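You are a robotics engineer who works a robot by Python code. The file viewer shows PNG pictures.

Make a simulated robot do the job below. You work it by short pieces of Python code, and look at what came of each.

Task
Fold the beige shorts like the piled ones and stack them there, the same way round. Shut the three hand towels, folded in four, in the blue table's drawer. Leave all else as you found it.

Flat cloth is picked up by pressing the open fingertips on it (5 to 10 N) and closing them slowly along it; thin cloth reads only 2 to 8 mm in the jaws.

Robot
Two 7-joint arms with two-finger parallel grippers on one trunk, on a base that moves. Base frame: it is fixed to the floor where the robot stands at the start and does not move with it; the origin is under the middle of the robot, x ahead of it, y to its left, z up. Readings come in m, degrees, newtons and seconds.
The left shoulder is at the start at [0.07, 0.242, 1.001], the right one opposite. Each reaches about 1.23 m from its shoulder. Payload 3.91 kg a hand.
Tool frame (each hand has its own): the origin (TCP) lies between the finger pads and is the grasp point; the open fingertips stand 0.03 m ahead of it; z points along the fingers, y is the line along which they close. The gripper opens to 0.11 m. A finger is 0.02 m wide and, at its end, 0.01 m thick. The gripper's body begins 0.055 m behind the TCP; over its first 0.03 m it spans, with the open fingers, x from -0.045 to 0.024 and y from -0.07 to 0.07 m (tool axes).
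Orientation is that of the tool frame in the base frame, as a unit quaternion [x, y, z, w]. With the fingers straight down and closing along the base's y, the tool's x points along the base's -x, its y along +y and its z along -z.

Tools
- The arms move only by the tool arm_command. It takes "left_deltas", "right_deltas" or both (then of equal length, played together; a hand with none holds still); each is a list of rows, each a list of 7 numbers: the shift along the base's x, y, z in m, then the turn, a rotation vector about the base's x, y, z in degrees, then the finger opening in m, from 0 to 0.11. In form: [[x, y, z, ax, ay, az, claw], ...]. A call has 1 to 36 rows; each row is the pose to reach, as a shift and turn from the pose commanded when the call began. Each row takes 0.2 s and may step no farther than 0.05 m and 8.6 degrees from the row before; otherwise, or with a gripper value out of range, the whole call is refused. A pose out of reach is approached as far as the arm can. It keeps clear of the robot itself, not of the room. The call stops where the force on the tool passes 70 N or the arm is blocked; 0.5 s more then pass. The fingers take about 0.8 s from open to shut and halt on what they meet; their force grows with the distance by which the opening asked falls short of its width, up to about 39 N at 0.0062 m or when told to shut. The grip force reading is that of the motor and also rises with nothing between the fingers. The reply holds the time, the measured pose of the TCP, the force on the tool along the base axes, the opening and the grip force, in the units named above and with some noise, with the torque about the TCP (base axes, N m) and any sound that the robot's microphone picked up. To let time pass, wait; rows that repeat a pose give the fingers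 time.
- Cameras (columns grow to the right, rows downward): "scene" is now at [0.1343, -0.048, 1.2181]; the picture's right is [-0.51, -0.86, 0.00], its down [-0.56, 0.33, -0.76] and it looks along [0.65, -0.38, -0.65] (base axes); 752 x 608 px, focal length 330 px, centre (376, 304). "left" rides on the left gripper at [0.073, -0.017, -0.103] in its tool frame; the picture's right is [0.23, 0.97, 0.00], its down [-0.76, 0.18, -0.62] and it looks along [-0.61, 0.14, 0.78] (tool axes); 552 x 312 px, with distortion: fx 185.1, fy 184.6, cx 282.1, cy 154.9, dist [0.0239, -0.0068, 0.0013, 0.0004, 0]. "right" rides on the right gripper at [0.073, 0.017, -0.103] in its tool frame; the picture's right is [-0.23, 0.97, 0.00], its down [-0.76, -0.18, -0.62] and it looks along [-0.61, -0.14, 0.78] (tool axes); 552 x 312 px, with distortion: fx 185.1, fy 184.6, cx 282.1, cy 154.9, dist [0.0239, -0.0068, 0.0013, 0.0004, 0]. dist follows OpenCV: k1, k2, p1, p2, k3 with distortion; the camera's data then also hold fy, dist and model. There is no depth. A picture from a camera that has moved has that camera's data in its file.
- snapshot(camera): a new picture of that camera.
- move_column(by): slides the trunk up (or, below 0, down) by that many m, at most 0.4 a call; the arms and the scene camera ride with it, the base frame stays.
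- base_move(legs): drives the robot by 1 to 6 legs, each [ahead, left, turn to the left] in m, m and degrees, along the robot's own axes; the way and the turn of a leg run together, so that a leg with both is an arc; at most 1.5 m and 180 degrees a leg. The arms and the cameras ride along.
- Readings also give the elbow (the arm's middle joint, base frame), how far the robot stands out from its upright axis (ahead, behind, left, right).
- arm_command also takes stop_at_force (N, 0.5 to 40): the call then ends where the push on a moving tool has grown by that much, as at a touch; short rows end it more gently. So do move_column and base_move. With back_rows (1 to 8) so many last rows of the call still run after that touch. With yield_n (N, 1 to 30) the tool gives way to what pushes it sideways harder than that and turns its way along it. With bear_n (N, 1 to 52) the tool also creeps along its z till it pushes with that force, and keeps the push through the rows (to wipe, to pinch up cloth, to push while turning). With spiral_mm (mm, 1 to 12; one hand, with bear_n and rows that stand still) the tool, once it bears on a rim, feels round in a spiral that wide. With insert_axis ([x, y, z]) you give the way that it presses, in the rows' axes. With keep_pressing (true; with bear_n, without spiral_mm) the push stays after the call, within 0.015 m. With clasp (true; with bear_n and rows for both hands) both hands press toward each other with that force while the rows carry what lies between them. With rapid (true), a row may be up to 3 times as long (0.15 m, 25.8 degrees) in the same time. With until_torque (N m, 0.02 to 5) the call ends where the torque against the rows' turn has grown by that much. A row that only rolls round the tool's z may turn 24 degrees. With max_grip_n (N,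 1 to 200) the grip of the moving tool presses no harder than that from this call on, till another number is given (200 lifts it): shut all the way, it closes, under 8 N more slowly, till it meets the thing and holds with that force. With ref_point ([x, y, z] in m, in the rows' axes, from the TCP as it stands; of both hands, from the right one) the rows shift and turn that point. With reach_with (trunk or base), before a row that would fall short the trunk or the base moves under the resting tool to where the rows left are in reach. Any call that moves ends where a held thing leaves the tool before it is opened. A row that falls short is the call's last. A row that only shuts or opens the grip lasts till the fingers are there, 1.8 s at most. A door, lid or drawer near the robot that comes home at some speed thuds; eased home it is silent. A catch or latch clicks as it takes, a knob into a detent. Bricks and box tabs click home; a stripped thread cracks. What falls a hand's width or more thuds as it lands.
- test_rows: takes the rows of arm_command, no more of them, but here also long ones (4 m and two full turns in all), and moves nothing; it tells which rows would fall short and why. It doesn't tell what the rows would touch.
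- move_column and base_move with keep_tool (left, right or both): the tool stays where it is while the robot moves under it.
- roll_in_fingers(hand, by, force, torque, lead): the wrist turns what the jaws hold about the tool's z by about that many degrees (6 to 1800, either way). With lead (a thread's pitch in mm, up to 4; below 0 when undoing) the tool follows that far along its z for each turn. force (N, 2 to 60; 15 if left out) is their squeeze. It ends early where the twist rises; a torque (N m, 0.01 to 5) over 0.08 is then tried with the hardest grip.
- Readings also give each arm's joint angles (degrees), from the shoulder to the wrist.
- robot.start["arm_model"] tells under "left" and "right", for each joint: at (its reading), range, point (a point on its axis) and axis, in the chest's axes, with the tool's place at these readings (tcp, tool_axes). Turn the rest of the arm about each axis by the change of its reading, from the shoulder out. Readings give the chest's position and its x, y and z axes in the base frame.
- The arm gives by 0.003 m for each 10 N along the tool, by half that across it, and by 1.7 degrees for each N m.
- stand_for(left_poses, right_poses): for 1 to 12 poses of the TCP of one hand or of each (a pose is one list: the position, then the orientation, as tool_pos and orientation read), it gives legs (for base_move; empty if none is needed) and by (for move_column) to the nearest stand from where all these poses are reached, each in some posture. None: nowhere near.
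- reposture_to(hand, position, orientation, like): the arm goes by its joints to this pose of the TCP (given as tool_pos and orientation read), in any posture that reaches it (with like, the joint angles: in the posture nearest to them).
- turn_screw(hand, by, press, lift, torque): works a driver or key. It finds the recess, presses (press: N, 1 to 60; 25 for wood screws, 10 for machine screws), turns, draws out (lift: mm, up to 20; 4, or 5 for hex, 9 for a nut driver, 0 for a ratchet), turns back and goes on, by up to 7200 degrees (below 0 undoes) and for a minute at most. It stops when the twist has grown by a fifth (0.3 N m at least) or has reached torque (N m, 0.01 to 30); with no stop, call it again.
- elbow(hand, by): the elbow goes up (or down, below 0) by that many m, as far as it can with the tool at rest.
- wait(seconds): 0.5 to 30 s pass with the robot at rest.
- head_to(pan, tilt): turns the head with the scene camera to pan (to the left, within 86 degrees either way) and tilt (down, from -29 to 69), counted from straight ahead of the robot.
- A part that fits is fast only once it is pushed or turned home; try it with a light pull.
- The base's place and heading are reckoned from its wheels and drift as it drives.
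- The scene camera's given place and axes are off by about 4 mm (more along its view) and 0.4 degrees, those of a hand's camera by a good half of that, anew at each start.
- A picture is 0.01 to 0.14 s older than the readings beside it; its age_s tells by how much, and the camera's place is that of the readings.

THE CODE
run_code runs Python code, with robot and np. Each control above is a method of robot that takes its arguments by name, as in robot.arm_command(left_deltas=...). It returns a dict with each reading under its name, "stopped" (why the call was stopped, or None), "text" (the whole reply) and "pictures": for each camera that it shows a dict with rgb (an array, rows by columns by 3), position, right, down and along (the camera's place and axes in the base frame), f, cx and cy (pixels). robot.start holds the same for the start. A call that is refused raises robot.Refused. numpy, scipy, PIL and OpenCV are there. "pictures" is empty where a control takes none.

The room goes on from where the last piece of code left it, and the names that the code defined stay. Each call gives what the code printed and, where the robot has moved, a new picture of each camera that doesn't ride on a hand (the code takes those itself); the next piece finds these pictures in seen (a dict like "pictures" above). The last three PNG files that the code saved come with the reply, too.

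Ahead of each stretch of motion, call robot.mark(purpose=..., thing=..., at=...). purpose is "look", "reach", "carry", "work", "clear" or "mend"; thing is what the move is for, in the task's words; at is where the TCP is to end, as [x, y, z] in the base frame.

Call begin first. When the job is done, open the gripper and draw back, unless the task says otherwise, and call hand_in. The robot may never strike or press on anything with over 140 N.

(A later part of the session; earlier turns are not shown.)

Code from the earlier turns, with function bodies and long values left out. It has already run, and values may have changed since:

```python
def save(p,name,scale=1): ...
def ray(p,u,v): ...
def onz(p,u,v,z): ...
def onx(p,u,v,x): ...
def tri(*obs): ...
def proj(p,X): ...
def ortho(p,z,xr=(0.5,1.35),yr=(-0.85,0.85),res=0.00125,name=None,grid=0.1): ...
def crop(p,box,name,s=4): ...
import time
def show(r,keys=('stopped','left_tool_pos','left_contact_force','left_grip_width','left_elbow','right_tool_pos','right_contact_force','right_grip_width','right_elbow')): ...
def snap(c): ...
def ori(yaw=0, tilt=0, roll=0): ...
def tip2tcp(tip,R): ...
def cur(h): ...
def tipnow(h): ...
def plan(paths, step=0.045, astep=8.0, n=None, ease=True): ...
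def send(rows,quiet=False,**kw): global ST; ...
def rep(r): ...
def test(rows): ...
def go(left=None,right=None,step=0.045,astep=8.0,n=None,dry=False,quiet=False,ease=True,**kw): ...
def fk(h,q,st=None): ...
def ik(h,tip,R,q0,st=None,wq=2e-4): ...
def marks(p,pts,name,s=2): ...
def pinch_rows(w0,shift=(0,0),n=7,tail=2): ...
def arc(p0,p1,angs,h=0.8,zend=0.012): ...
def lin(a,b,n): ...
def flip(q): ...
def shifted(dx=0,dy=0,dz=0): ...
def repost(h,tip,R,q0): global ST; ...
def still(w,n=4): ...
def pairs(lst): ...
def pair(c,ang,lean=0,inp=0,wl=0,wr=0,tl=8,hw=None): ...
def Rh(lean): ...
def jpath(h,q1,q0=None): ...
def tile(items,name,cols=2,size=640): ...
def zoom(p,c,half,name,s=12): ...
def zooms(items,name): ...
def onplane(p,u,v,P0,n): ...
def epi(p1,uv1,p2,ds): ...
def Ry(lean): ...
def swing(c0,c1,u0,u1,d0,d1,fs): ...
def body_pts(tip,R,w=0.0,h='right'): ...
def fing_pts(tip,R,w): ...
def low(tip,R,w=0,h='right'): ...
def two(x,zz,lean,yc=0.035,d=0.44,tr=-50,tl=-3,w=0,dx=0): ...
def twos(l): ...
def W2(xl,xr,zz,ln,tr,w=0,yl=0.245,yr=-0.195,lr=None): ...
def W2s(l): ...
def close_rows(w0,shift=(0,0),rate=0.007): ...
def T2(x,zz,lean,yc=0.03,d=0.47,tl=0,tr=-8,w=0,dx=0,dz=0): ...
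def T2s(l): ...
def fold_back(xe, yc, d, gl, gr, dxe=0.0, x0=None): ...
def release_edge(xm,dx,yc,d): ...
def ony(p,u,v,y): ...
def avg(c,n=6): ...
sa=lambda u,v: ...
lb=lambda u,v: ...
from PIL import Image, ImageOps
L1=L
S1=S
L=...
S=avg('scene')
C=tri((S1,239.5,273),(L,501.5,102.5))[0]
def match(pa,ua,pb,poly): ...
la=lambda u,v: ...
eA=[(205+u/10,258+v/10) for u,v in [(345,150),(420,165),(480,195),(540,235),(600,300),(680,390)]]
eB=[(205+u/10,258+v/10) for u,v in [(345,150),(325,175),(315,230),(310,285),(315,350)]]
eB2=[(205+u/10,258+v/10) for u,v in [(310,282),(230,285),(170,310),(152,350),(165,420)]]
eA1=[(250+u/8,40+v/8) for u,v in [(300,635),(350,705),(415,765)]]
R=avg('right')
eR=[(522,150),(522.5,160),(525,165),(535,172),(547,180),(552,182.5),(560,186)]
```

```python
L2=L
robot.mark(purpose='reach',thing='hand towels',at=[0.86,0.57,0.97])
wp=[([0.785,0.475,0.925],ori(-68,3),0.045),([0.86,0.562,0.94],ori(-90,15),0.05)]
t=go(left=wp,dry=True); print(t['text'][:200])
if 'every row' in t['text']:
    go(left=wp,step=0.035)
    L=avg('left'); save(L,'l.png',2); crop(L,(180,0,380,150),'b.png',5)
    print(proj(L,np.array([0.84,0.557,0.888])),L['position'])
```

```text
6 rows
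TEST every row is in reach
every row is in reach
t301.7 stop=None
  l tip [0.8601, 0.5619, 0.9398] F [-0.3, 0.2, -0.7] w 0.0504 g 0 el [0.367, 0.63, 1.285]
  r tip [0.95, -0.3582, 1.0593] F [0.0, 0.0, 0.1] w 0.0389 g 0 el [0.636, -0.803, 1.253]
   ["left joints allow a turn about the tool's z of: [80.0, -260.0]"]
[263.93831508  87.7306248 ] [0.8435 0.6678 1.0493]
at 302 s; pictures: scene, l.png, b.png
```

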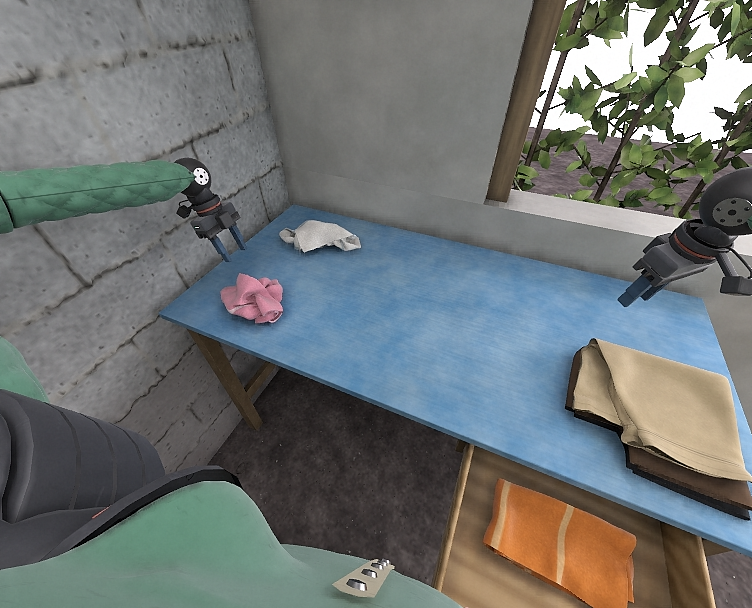

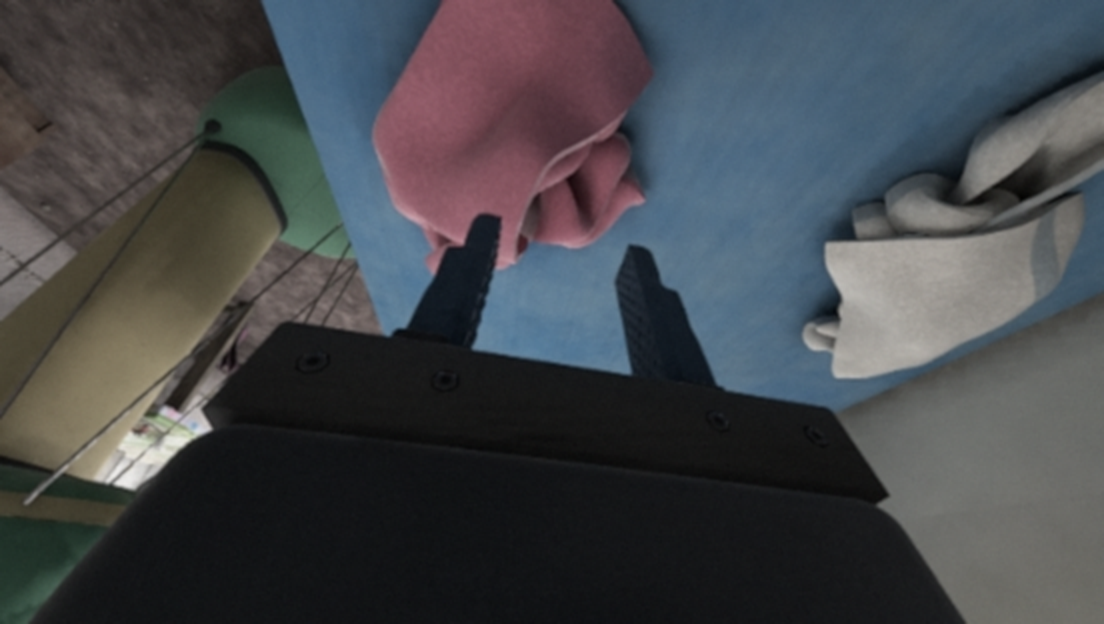

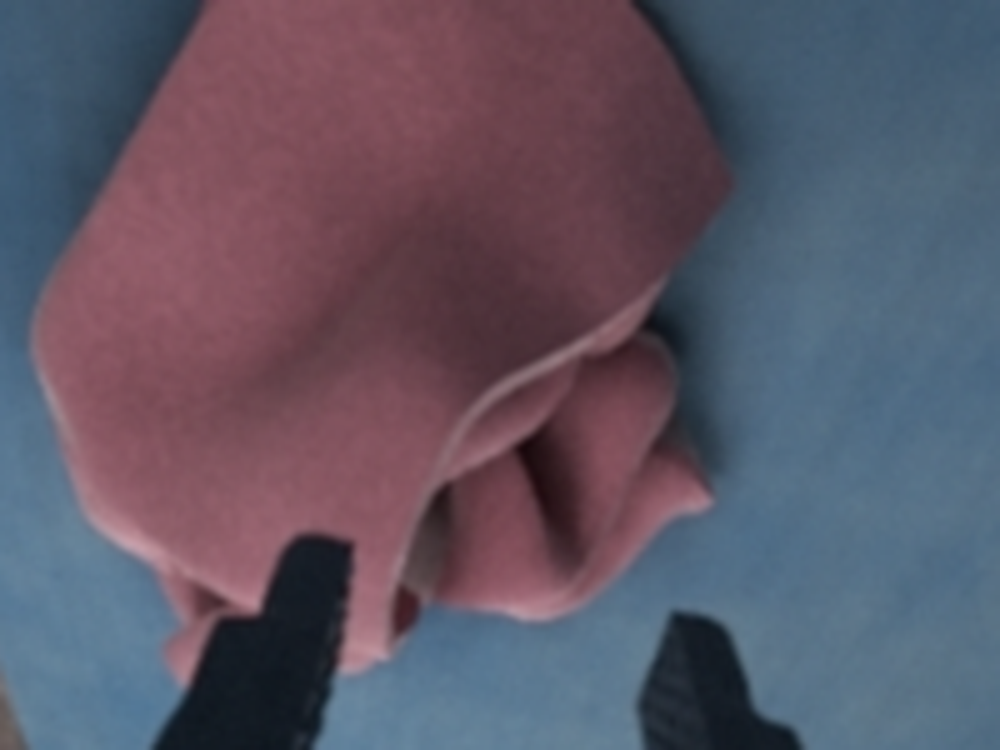

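```python
L3=L
lc=lambda u,v:(180+u/5,v/5)
print(tri((L3,*lc(735,185)),(L2,501.5,102.5)))
print(tri((L3,*lc(490,395)),(L2,501.5,102.5)),tri((L3,*lc(490,395)),(S1,239.5,273)))
for z in (0.80,0.81,0.82,0.83): 
    P=onz(L3,*lc(735,185),z); print(P.round(3),np.round(proj(L2,P),1),np.round(proj(S1,P),1),np.round(proj(L1,P),1))
e3=[lc(*q) for q in [(385,655),(395,590),(430,490),(460,430),(490,395),(580,345),(665,280),(735,185),(690,90),(635,0)]]
for q in [(767,510),(700,560),(600,635),(500,690),(400,745),(330,780),(740,470),(705,415),(693,340),(712,220),(760,110),(830,10)]: print(q,match(L2,la(*q),L3,e3))
ortho(L3,0.805,(0.70,1.0),(0.40,0.72),0.0003,'b.png',0.02)
ortho(L2,0.805,(0.70,1.0),(0.40,0.72),0.0003,'c.png',0.02)
```

```text
(array([0.8988, 0.59  , 0.8332]), [0.0061, 0.0061])
(array([0.8523, 0.5634, 0.878 ]), [0.0002, 0.0002]) (array([0.8499, 0.5628, 0.8743]), [0.0028, 0.0028])
[0.902 0.584 0.8  ] [468.   90.1] [253.3 279. ] [307.6 148.8]
[0.9   0.587 0.81 ] [479.   89.6] [251.1 276.8] [309.8 151.5]
[0.898 0.59  0.82 ] [491.2  89. ] [248.9 274.5] [312.  154.2]
[0.895 0.594 0.83 ] [505.   88.3] [246.7 272.2] [314.4 157.1]
(767, 510) (array([0.8521, 0.5639, 0.8787]), np.float64(0.0), array([278.,  79.]))
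(700, 560) (array([0.8458, 0.5526, 0.8859]), np.float64(0.0001), array([269.2,  91.6]))
(600, 635) (array([0.8427, 0.5388, 0.891 ]), np.float64(0.0001), array([263.7, 104.7]))
(500, 690) (array([0.8408, 0.5266, 0.8926]), np.float64(0.0), array([260.4, 114. ]))
(400, 745) (array([0.8401, 0.5138, 0.8932]), np.float64(0.0001), array([258.3, 122.3]))
(330, 780) (array([0.8401, 0.5046, 0.8926]), np.float64(0.0001), array([257.5, 127.5]))
(740, 470) (array([0.8901, 0.5851, 0.8363]), np.float64(0.0), array([319.5,  47.1]))
(705, 415) (array([0.8939, 0.5933, 0.8169]), np.float64(0.0001), array([324.6,  31.9]))
(693, 340) (array([0.8848, 0.6001, 0.8076]), np.float64(0.0002), array([318.6,  19.3]))
(712, 220) (array([0.8689, 0.6108, 0.8015]), np.float64(0.0), array([307.7,   1.2]))
(760, 110) (array([0.8622, 0.6163, 0.8025]), np.float64(0.0082), array([307.7,   1.2]))
(830, 10) (array([0.856 , 0.621 , 0.8088]), np.float64(0.0144), array([307.7,   1.2]))
at 302 s; pictures: b.png, c.png
```

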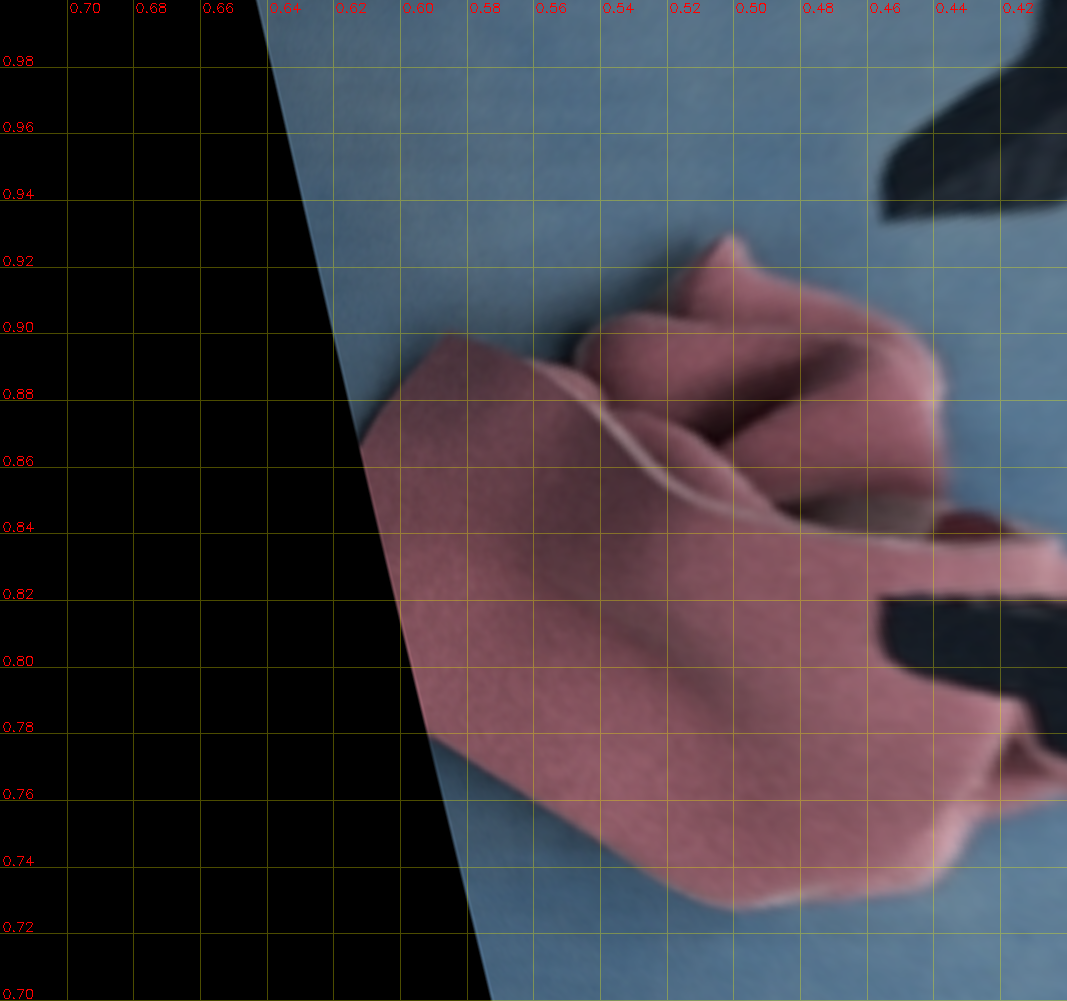

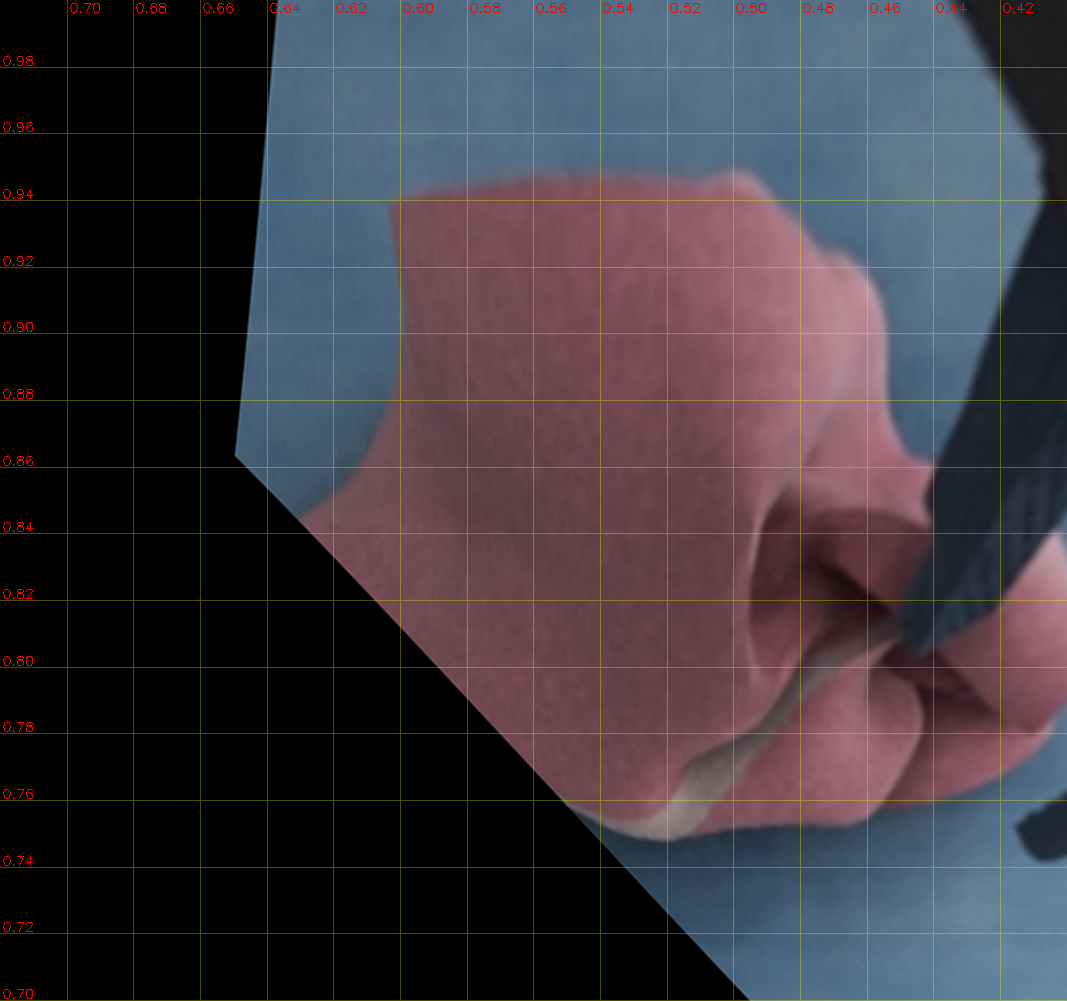

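```python
Rg=ori(-90,8,-18)
robot.mark(purpose='reach',thing='hand towels',at=[0.843,0.547,0.898])
wp=[([0.848,0.548,0.905],Rg,0.046),([0.835,0.542,0.870],Rg,0.046)]
go(left=wp,step=0.025,quiet=True)
L=snap('left'); save(L,'l0.png',2)
send({'left':still(0,1)})
L=snap('left'); save(L,'l.png',2)
```

```text
t304.2 stop=None
  l tip [0.8352, 0.5416, 0.8702] F [0.0, -0.3, -0.8] w 0.0050 g 21 el [0.438, 0.613, 1.287]
  r tip [0.9503, -0.3582, 1.0591] F [0.0, 0.0, 0.5] w 0.0389 g 0 el [0.636, -0.803, 1.252]
   ["left joints allow a turn about the tool's z of: [80.0, -250.0]"]
at 304 s; pictures: scene, l0.png, l.png
```

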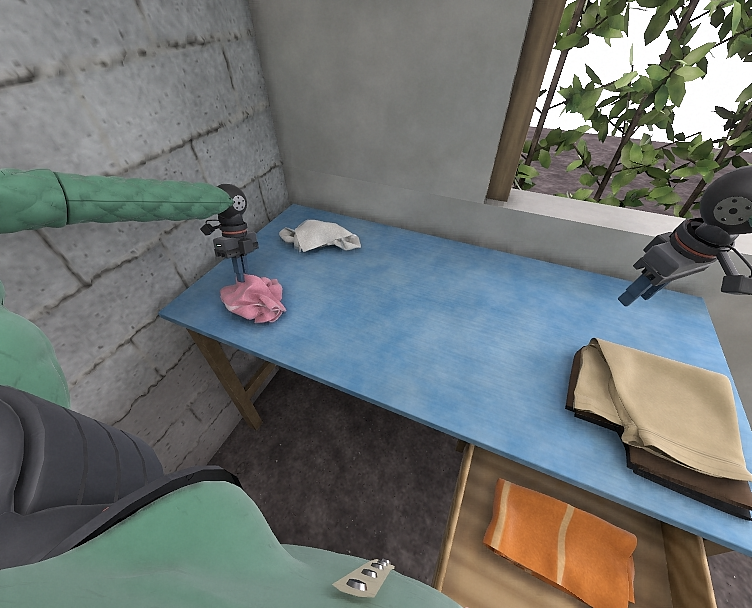

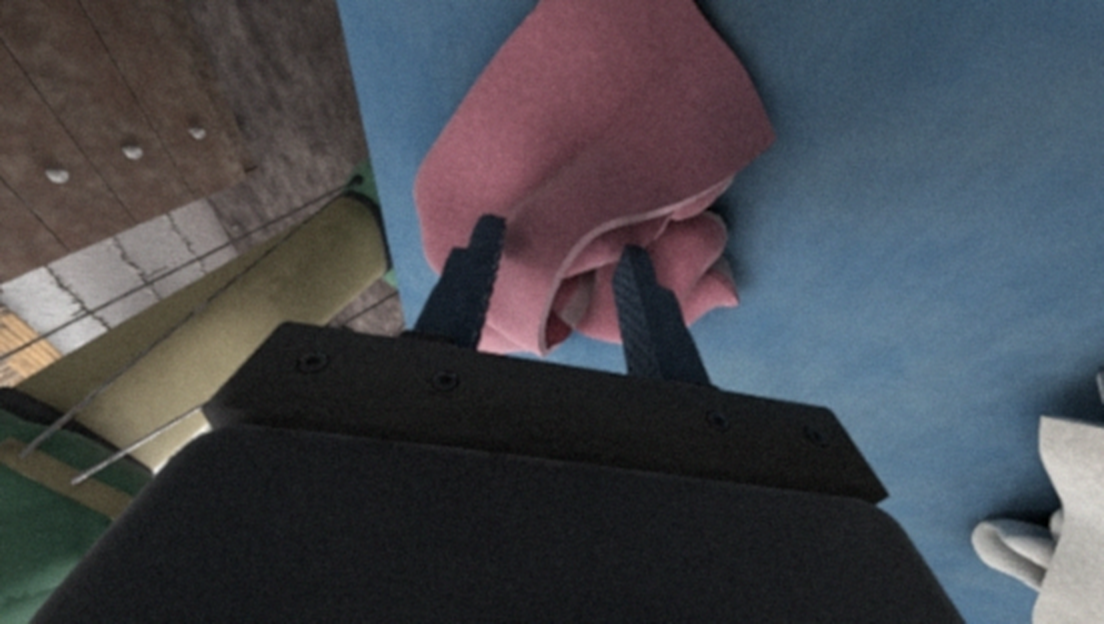

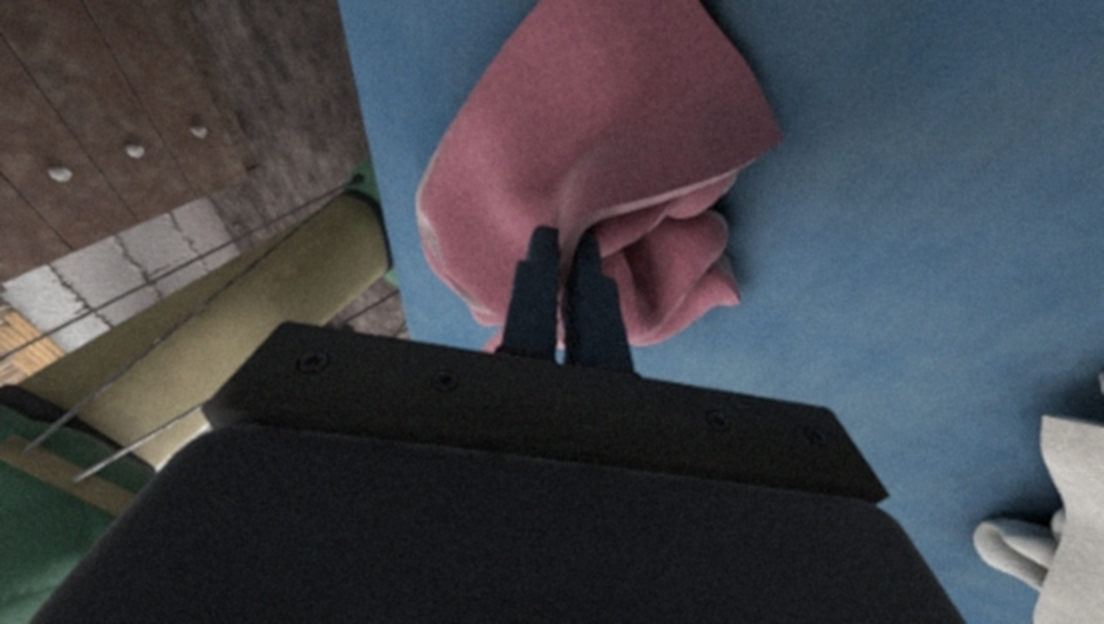

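```python
wp=[([0.845,0.52,1.02],ori(-90,3,-6),0),([0.89,0.33,1.28],ori(-90,0),0),([1.0,-0.05,1.44],ori(-90,0),0)]
t=go(left=wp,step=0.04,dry=True); print(t['text'][:200])
if 'every row' in t['text']:
    robot.mark(purpose='work',thing='hand towels',at=[1.0,-0.05,1.47])
    go(left=wp,step=0.04)
    time.sleep(2.5)
    S=avg('scene',3); L=avg('left',3); R=avg('right',3); save(L,'l.png',2); save(R,'r.png',2); crop(S,(400,40,660,400),'s.png',3)
```

```text
23 rows
TEST every row is in reach
every row is in reach
t310.1 stop=None
  l tip [1.0, -0.0509, 1.4402] F [0.1, 1.0, -0.9] w 0.0042 g 39 el [0.686, 0.335, 1.553]
  r tip [0.9499, -0.3591, 1.0592] F [-0.1, 0.1, 1.1] w 0.0389 g 0 el [0.637, -0.802, 1.253]
   ["left joints allow a turn about the tool's z of: [140.0, -230.0]"]
at 313 s; pictures: scene, l.png, r.png, s.png
```

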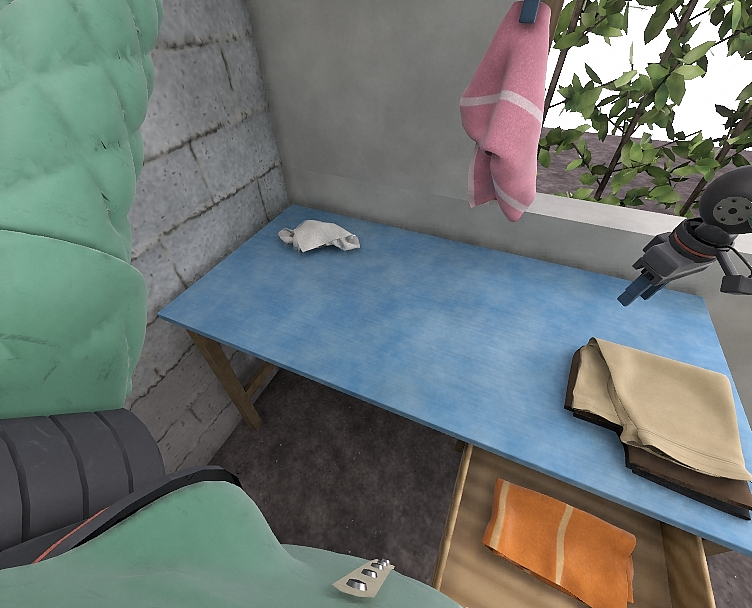

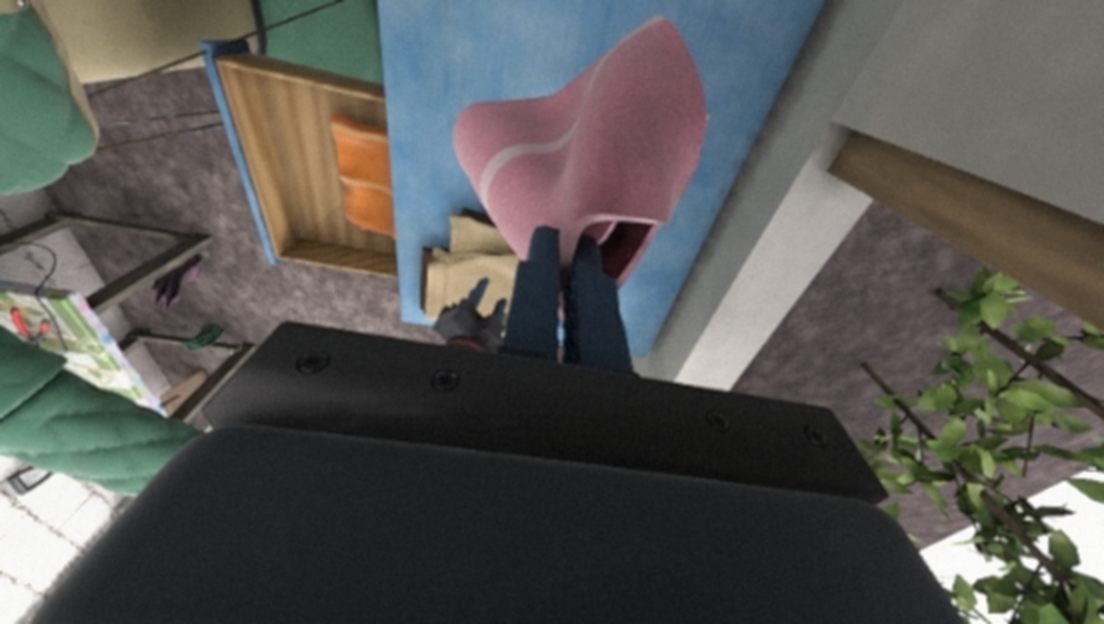

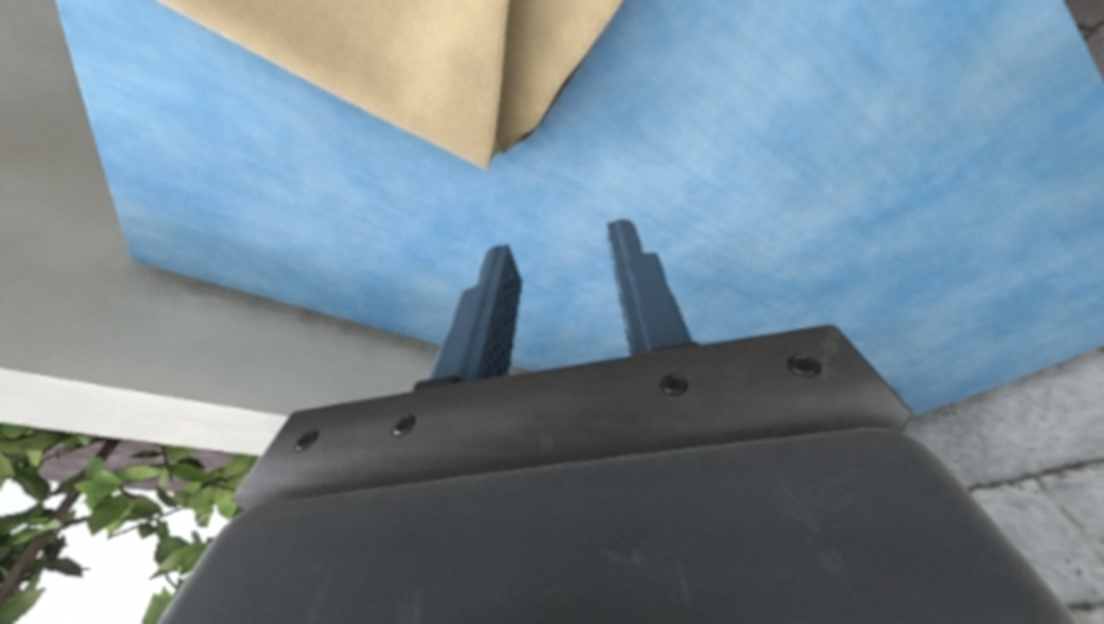

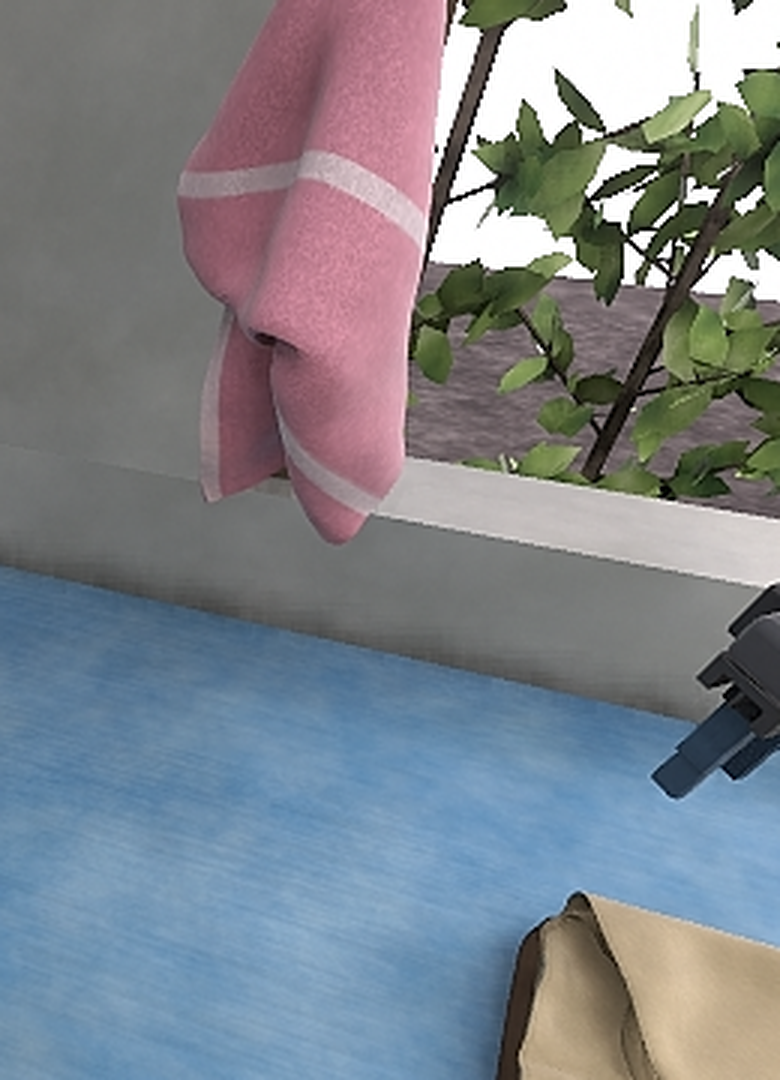

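```python
S=avg('scene',6); L=avg('left',6)
crop(S,(440,0,570,235),'s.png',5); crop(L,(210,0,370,170),'l.png',6)
for q in [(470,206),(513,220),(460,100),(487,153)]:
    print(q,[onx(S,*q,x).round(3) for x in (0.95,1.0,1.05)])
```

```text
(470, 206) [array([ 0.95 , -0.031,  1.174]), array([ 1.   , -0.024,  1.147]), array([ 1.05 , -0.017,  1.12 ])]
(513, 220) [array([ 0.95 , -0.113,  1.164]), array([ 1.   , -0.113,  1.137]), array([ 1.05 , -0.113,  1.109])]
(460, 100) [array([0.95 , 0.019, 1.346]), array([1.   , 0.031, 1.334]), array([1.05 , 0.042, 1.321])]
(487, 153) [array([ 0.95 , -0.04 ,  1.274]), array([ 1.   , -0.034,  1.255]), array([ 1.05 , -0.027,  1.237])]
at 315 s; pictures: s.png, l.png
```

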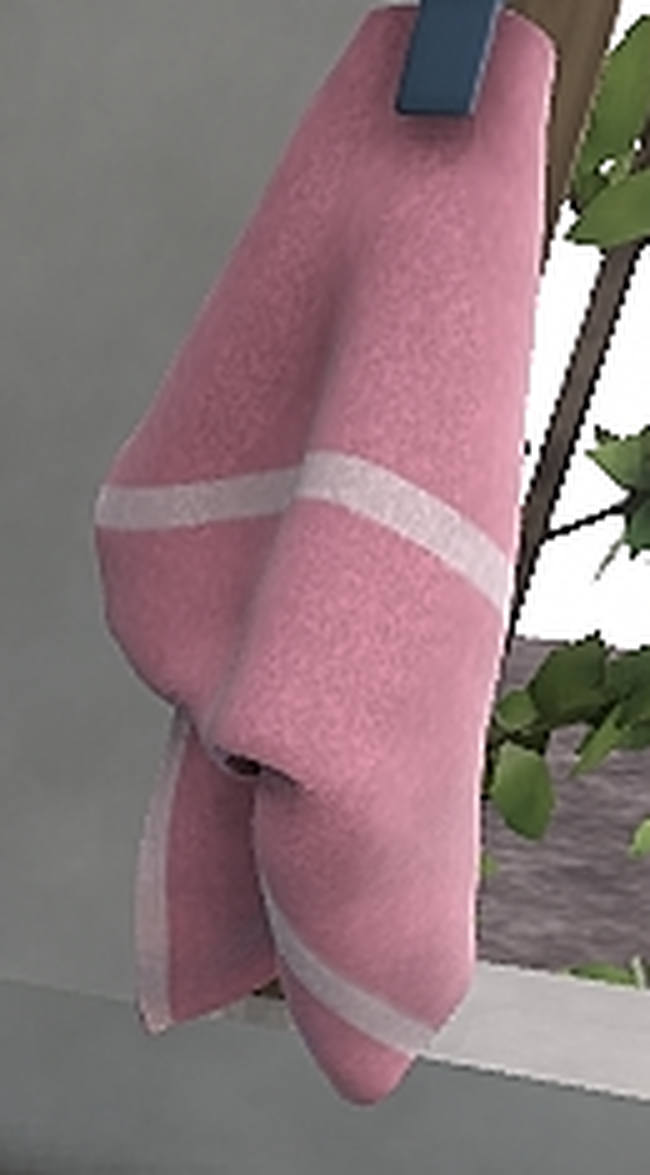

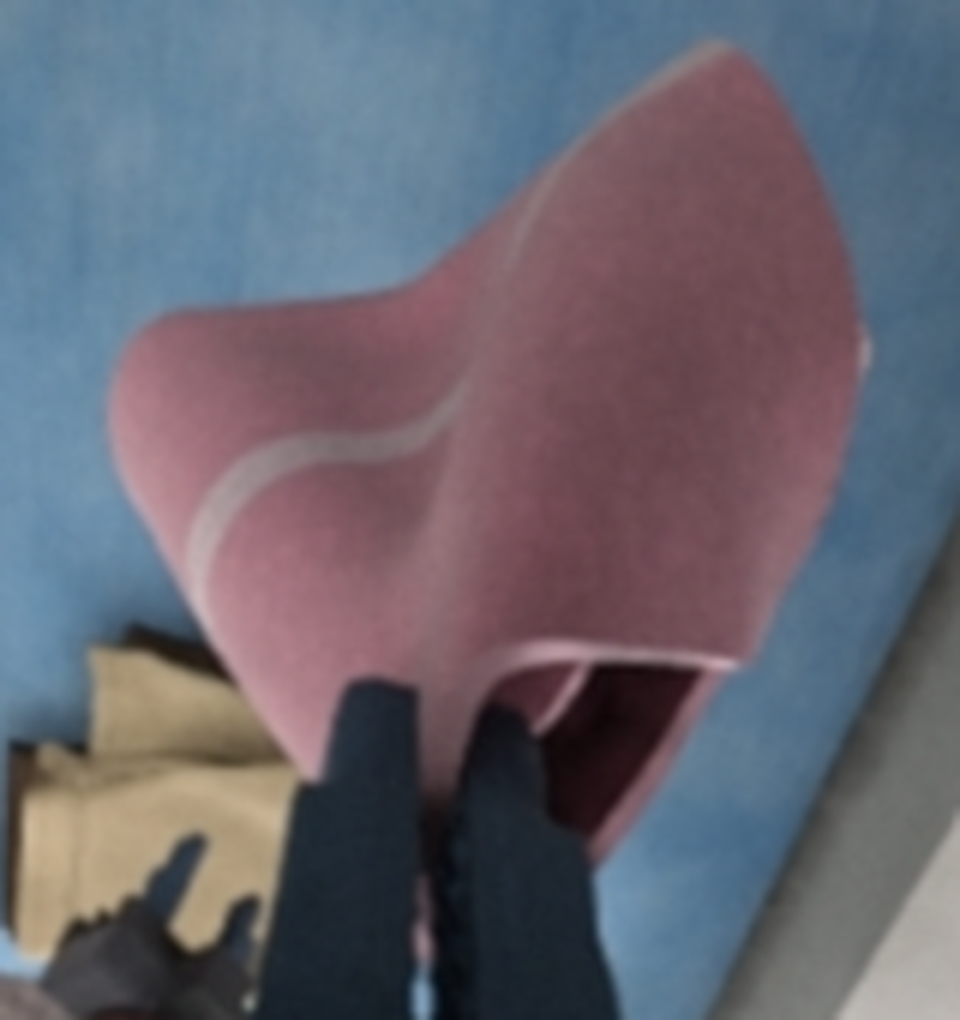

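```python
lp=[([1.0,-0.02,1.35],ori(-178,0),0)]
rp=[([0.985,-0.31,1.26],ori(90,68),0.045)]
t=go(lp,rp,dry=True); print(t['text'][:200])
if 'every row' in t['text']:
    robot.mark(purpose='reach',thing='hand towels',at=[0.985,-0.338,1.27])
    go(lp,rp,astep=7)
    time.sleep(2.0)
    S=avg('scene',4); L=avg('left',4); R=avg('right',4); save(L,'l.png',2); save(R,'r.png',2); crop(S,(420,20,680,320),'s.png',4)
```

```text
12 rows
TEST every row is in reach
every row is in reach
t319.2 stop=None
  l tip [1.0001, -0.0175, 1.3494] F [-0.1, 0.2, -0.6] w 0.0039 g 39 el [0.705, 0.385, 1.458]
  r tip [0.9856, -0.3094, 1.2604] F [1.2, -0.5, 0.6] w 0.0449 g 0 el [0.609, -0.815, 1.185]
   ["left joints allow a turn about the tool's z of: [50.0, -310.0]", "right joints allow a turn about the tool's z of: [240.0, -130.0]"]
at 321 s; pictures: scene, l.png, r.png, s.png
```

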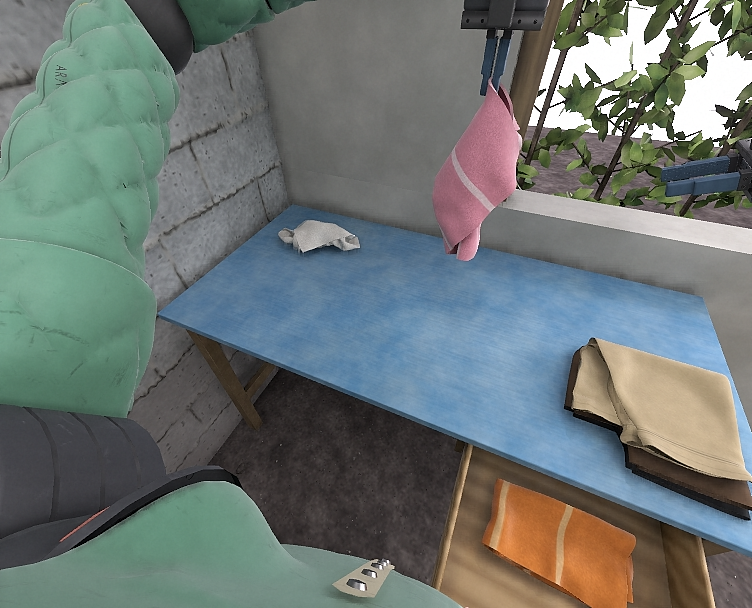

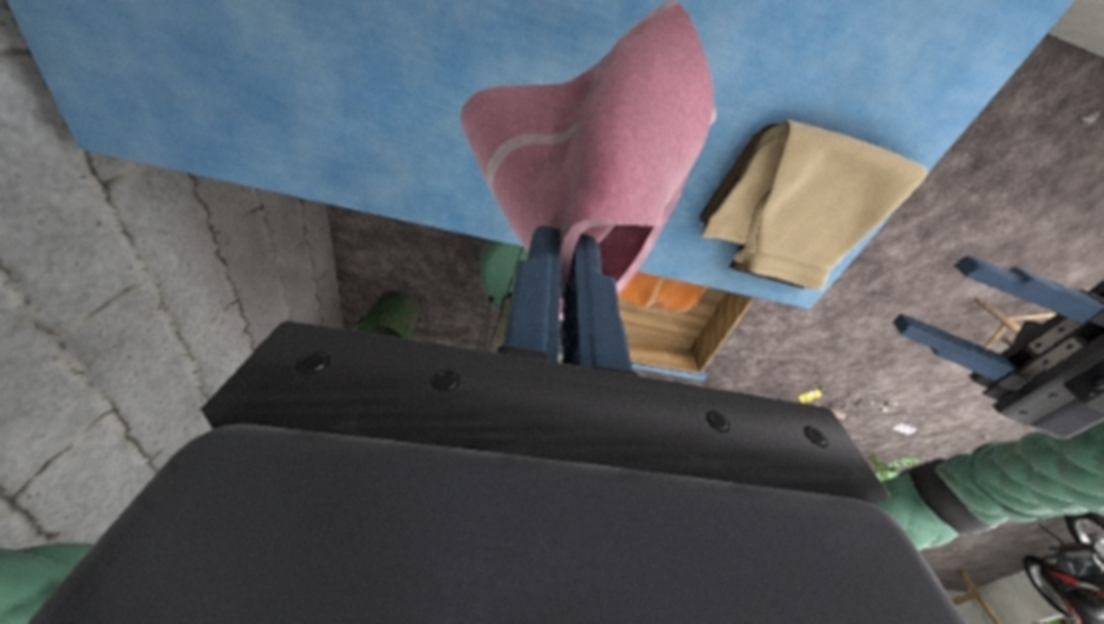

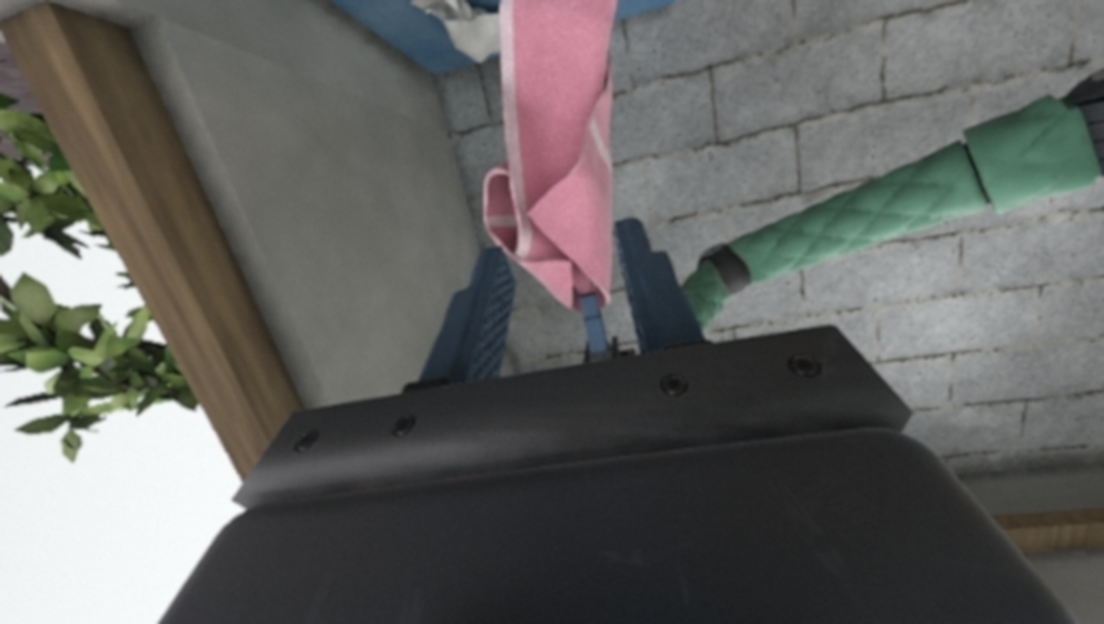

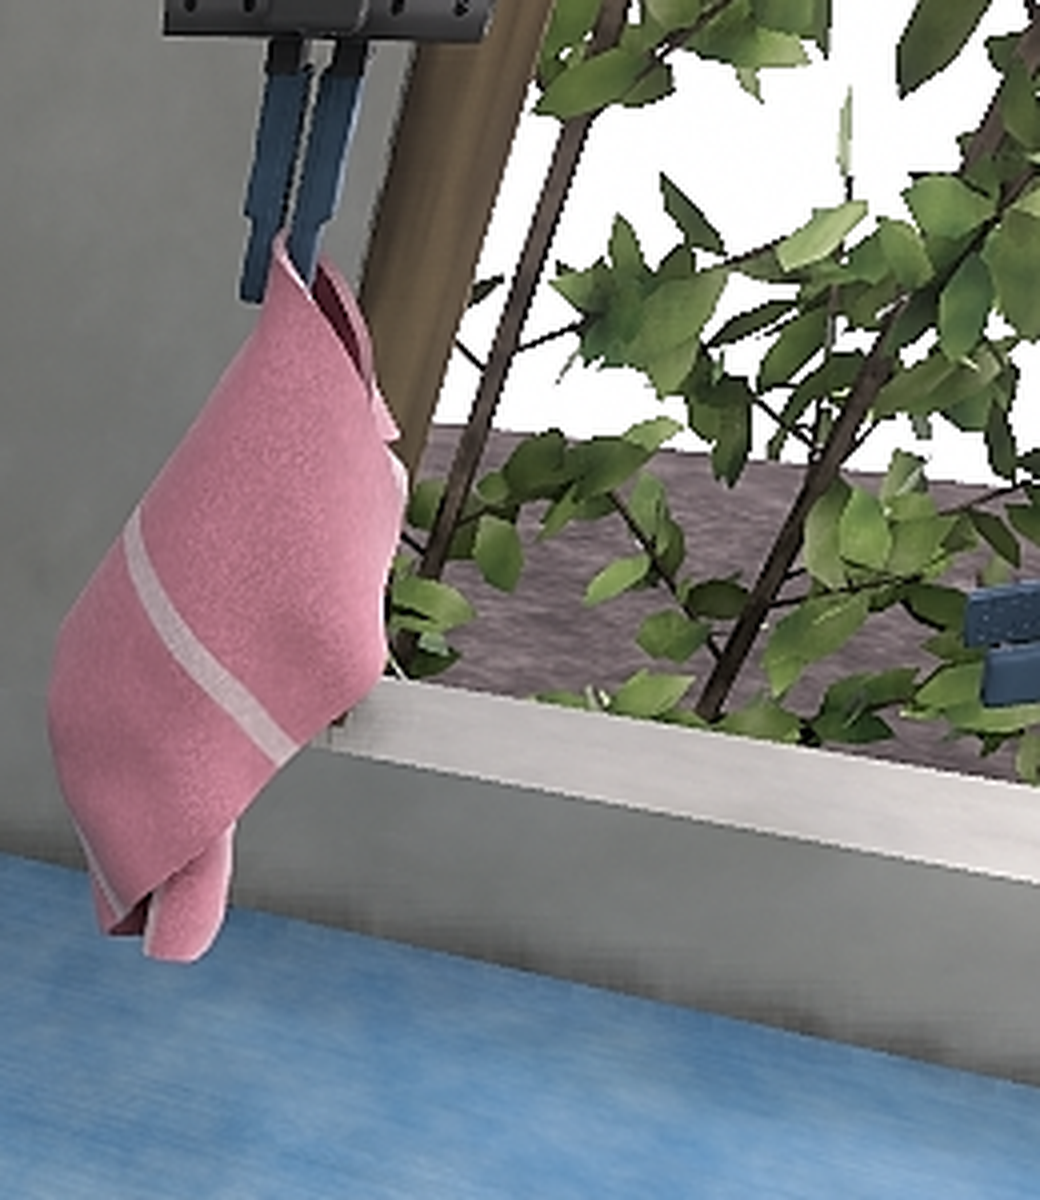

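```python
S=avg('scene',6); L=avg('left',6); R=avg('right',8)
im=Image.fromarray(R['rgb'][40:170,220:330]).rotate(180).resize((110*8,130*8),Image.BICUBIC); im.save('r.png')
crop(S,(470,70,550,210),'s.png',7); crop(L,(260,60,370,170),'l.png',8)
```

```text
at 322 s; pictures: r.png, s.png, l.png
```

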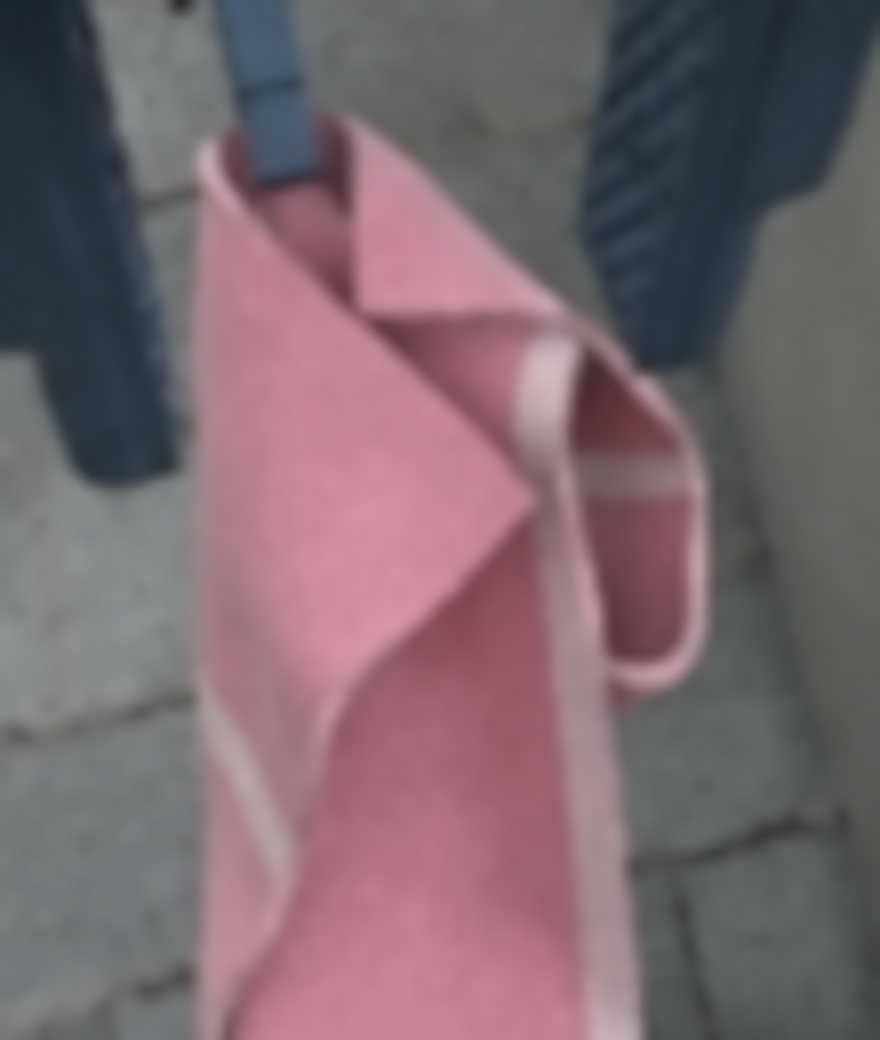

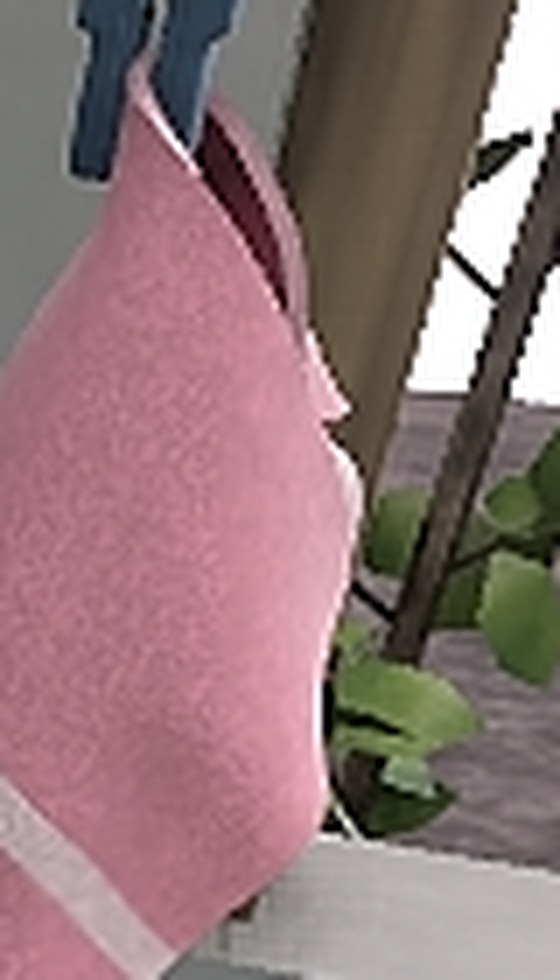

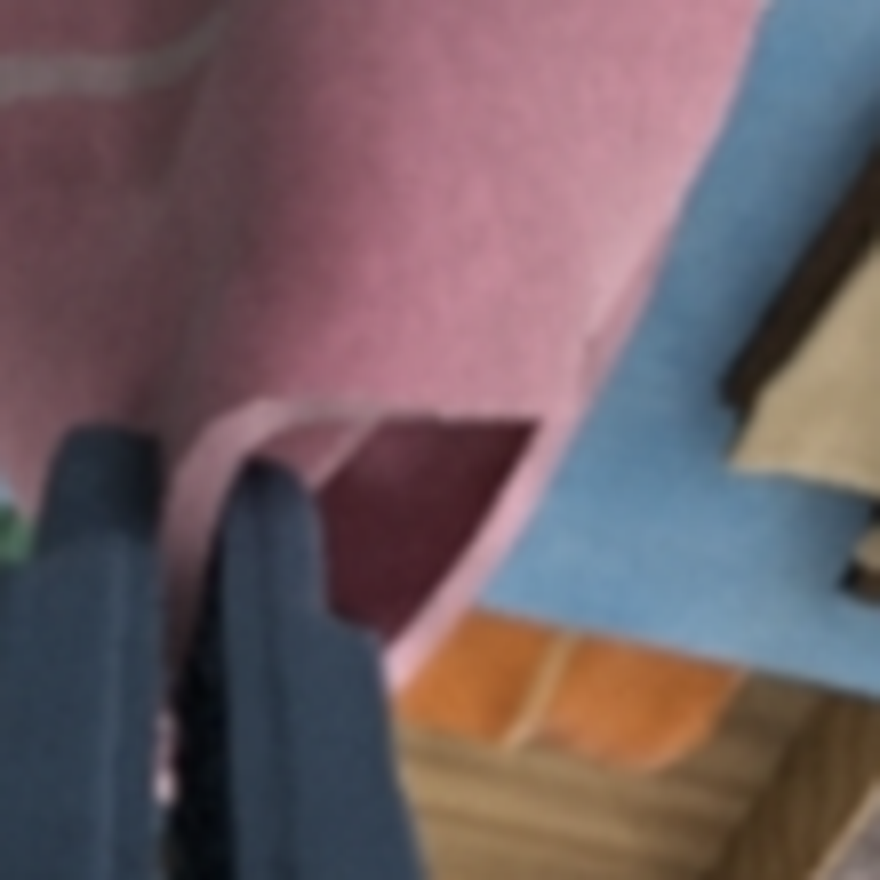

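```python
rr=lambda u,v:(R,330-u/8,170-v/8); ss=lambda u,v:(S,470+u/7,70+v/7); ll=lambda u,v:(L,260+u/8,60+v/8)
print('C',tri(rr(360,315),ss(350,410)),tri(rr(360,315),ll(580,410)))
print('C2',tri(rr(538,495),ss(360,485)))
sil=[ss(*q)[1:] for q in [(140,90),(200,180),(280,310),(310,390),(335,440),(362,490),(350,570),(322,680),(328,800),(290,880),(170,965)]]
for q in [(538,495),(480,435),(420,370),(350,305),(280,235),(480,560),(420,620),(350,690),(310,800),(285,920)]: print(q,match(R,rr(*q)[1:],S,sil))
sil2=[ss(*q)[1:] for q in [(210,90),(270,180),(300,260),(312,340),(350,410),(325,422)]]
for q in [(360,315),(358,260),(355,200),(350,130)]: print('C edge',q,match(R,rr(*q)[1:],S,sil2))
sl=[ll(*q)[1:] for q in [(580,410),(588,340),(640,240),(700,140),(765,0)]]
for q in [(400,315),(470,313),(530,315),(600,350),(690,440)]: print('C long',q,match(R,rr(*q)[1:],L,sl))
sl2=[ll(*q)[1:] for q in [(170,560),(190,470),(240,410),(300,400),(440,415),(580,412)]]
for q in [(360,315),(358,260),(355,200),(350,130)]: print('C edge L',q,match(R,rr(*q)[1:],L,sl2))
```

```text
C (array([ 1.0091, -0.0775,  1.2999]), [0.0003, 0.0003]) (array([ 1.0069, -0.0723,  1.3013]), [0.0028, 0.0028])
C2 (array([ 1.0474, -0.0818,  1.2581]), [0.0131, 0.0131])
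(538, 495) (array([ 1.0421, -0.0872,  1.2453]), np.float64(0.0003), array([518.9, 155.6]))
(480, 435) (array([ 1.0315, -0.0863,  1.2628]), np.float64(0.0), array([520.6, 147.6]))
(420, 370) (array([ 1.0207, -0.0824,  1.282 ]), np.float64(0.0), array([520.7, 138.1]))
(350, 305) (array([ 1.0082, -0.0664,  1.3046]), np.float64(0.0002), array([514., 125.]))
(280, 235) (array([ 0.9943, -0.0502,  1.3303]), np.float64(0.0001), array([507. , 109.3]))
(480, 560) (array([ 1.0244, -0.0885,  1.2339]), np.float64(0.0003), array([516.5, 165. ]))
(420, 620) (array([ 1.0064, -0.0942,  1.2234]), np.float64(0.0001), array([516.4, 175.1]))
(350, 690) (array([ 0.9869, -0.0998,  1.2123]), np.float64(0.0001), array([516.1, 185.8]))
(310, 800) (array([ 0.9737, -0.0913,  1.1907]), np.float64(0.0001), array([506.9, 199. ]))
(285, 920) (array([ 0.9655, -0.0766,  1.1695]), np.float64(0.0047), array([495.4, 207. ]))
C edge (360, 315) (array([ 1.0091, -0.0769,  1.2997]), np.float64(0.0001), array([519.5, 128.8]))
C edge (358, 260) (array([ 1.0131, -0.0628,  1.3166]), np.float64(0.0001), array([514.2, 116.3]))
C edge (355, 200) (array([ 1.0171, -0.0511,  1.3361]), np.float64(0.0001), array([510.9, 101.8]))
C edge (350, 130) (array([ 1.0224, -0.0268,  1.3617]), np.float64(0.002), array([500. ,  82.9]))
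C long (400, 315) (array([ 1.0203, -0.0708,  1.2985]), np.float64(0.0001), array([337.4,  95. ]))
C long (470, 313) (array([ 1.0379, -0.074 ,  1.295 ]), np.float64(0.0002), array([347.5,  77.5]))
C long (530, 315) (array([ 1.0528, -0.0755,  1.2911]), np.float64(0.0006), array([355.1,  61.2]))
C long (600, 350) (array([ 1.0589, -0.0831,  1.2775]), np.float64(0.0084), array([355.1,  61.2]))
C long (690, 440) (array([ 1.0635, -0.097 ,  1.2501]), np.float64(0.0162), array([355.1,  61.2]))
C edge L (360, 315) (array([ 1.0067, -0.0711,  1.3016]), np.float64(0.0031), array([331.3, 111.5]))
C edge L (358, 260) (array([ 1.0111, -0.0648,  1.317 ]), np.float64(0.0018), array([331.3, 111.5]))
C edge L (355, 200) (array([ 1.0161, -0.0577,  1.3347]), np.float64(0.0002), array([331.3, 111.5]))
C edge L (350, 130) (array([ 1.0225, -0.0304,  1.3628]), np.float64(0.0), array([308. , 111.1]))
at 322 s; pictures: none, as the robot has not moved
```

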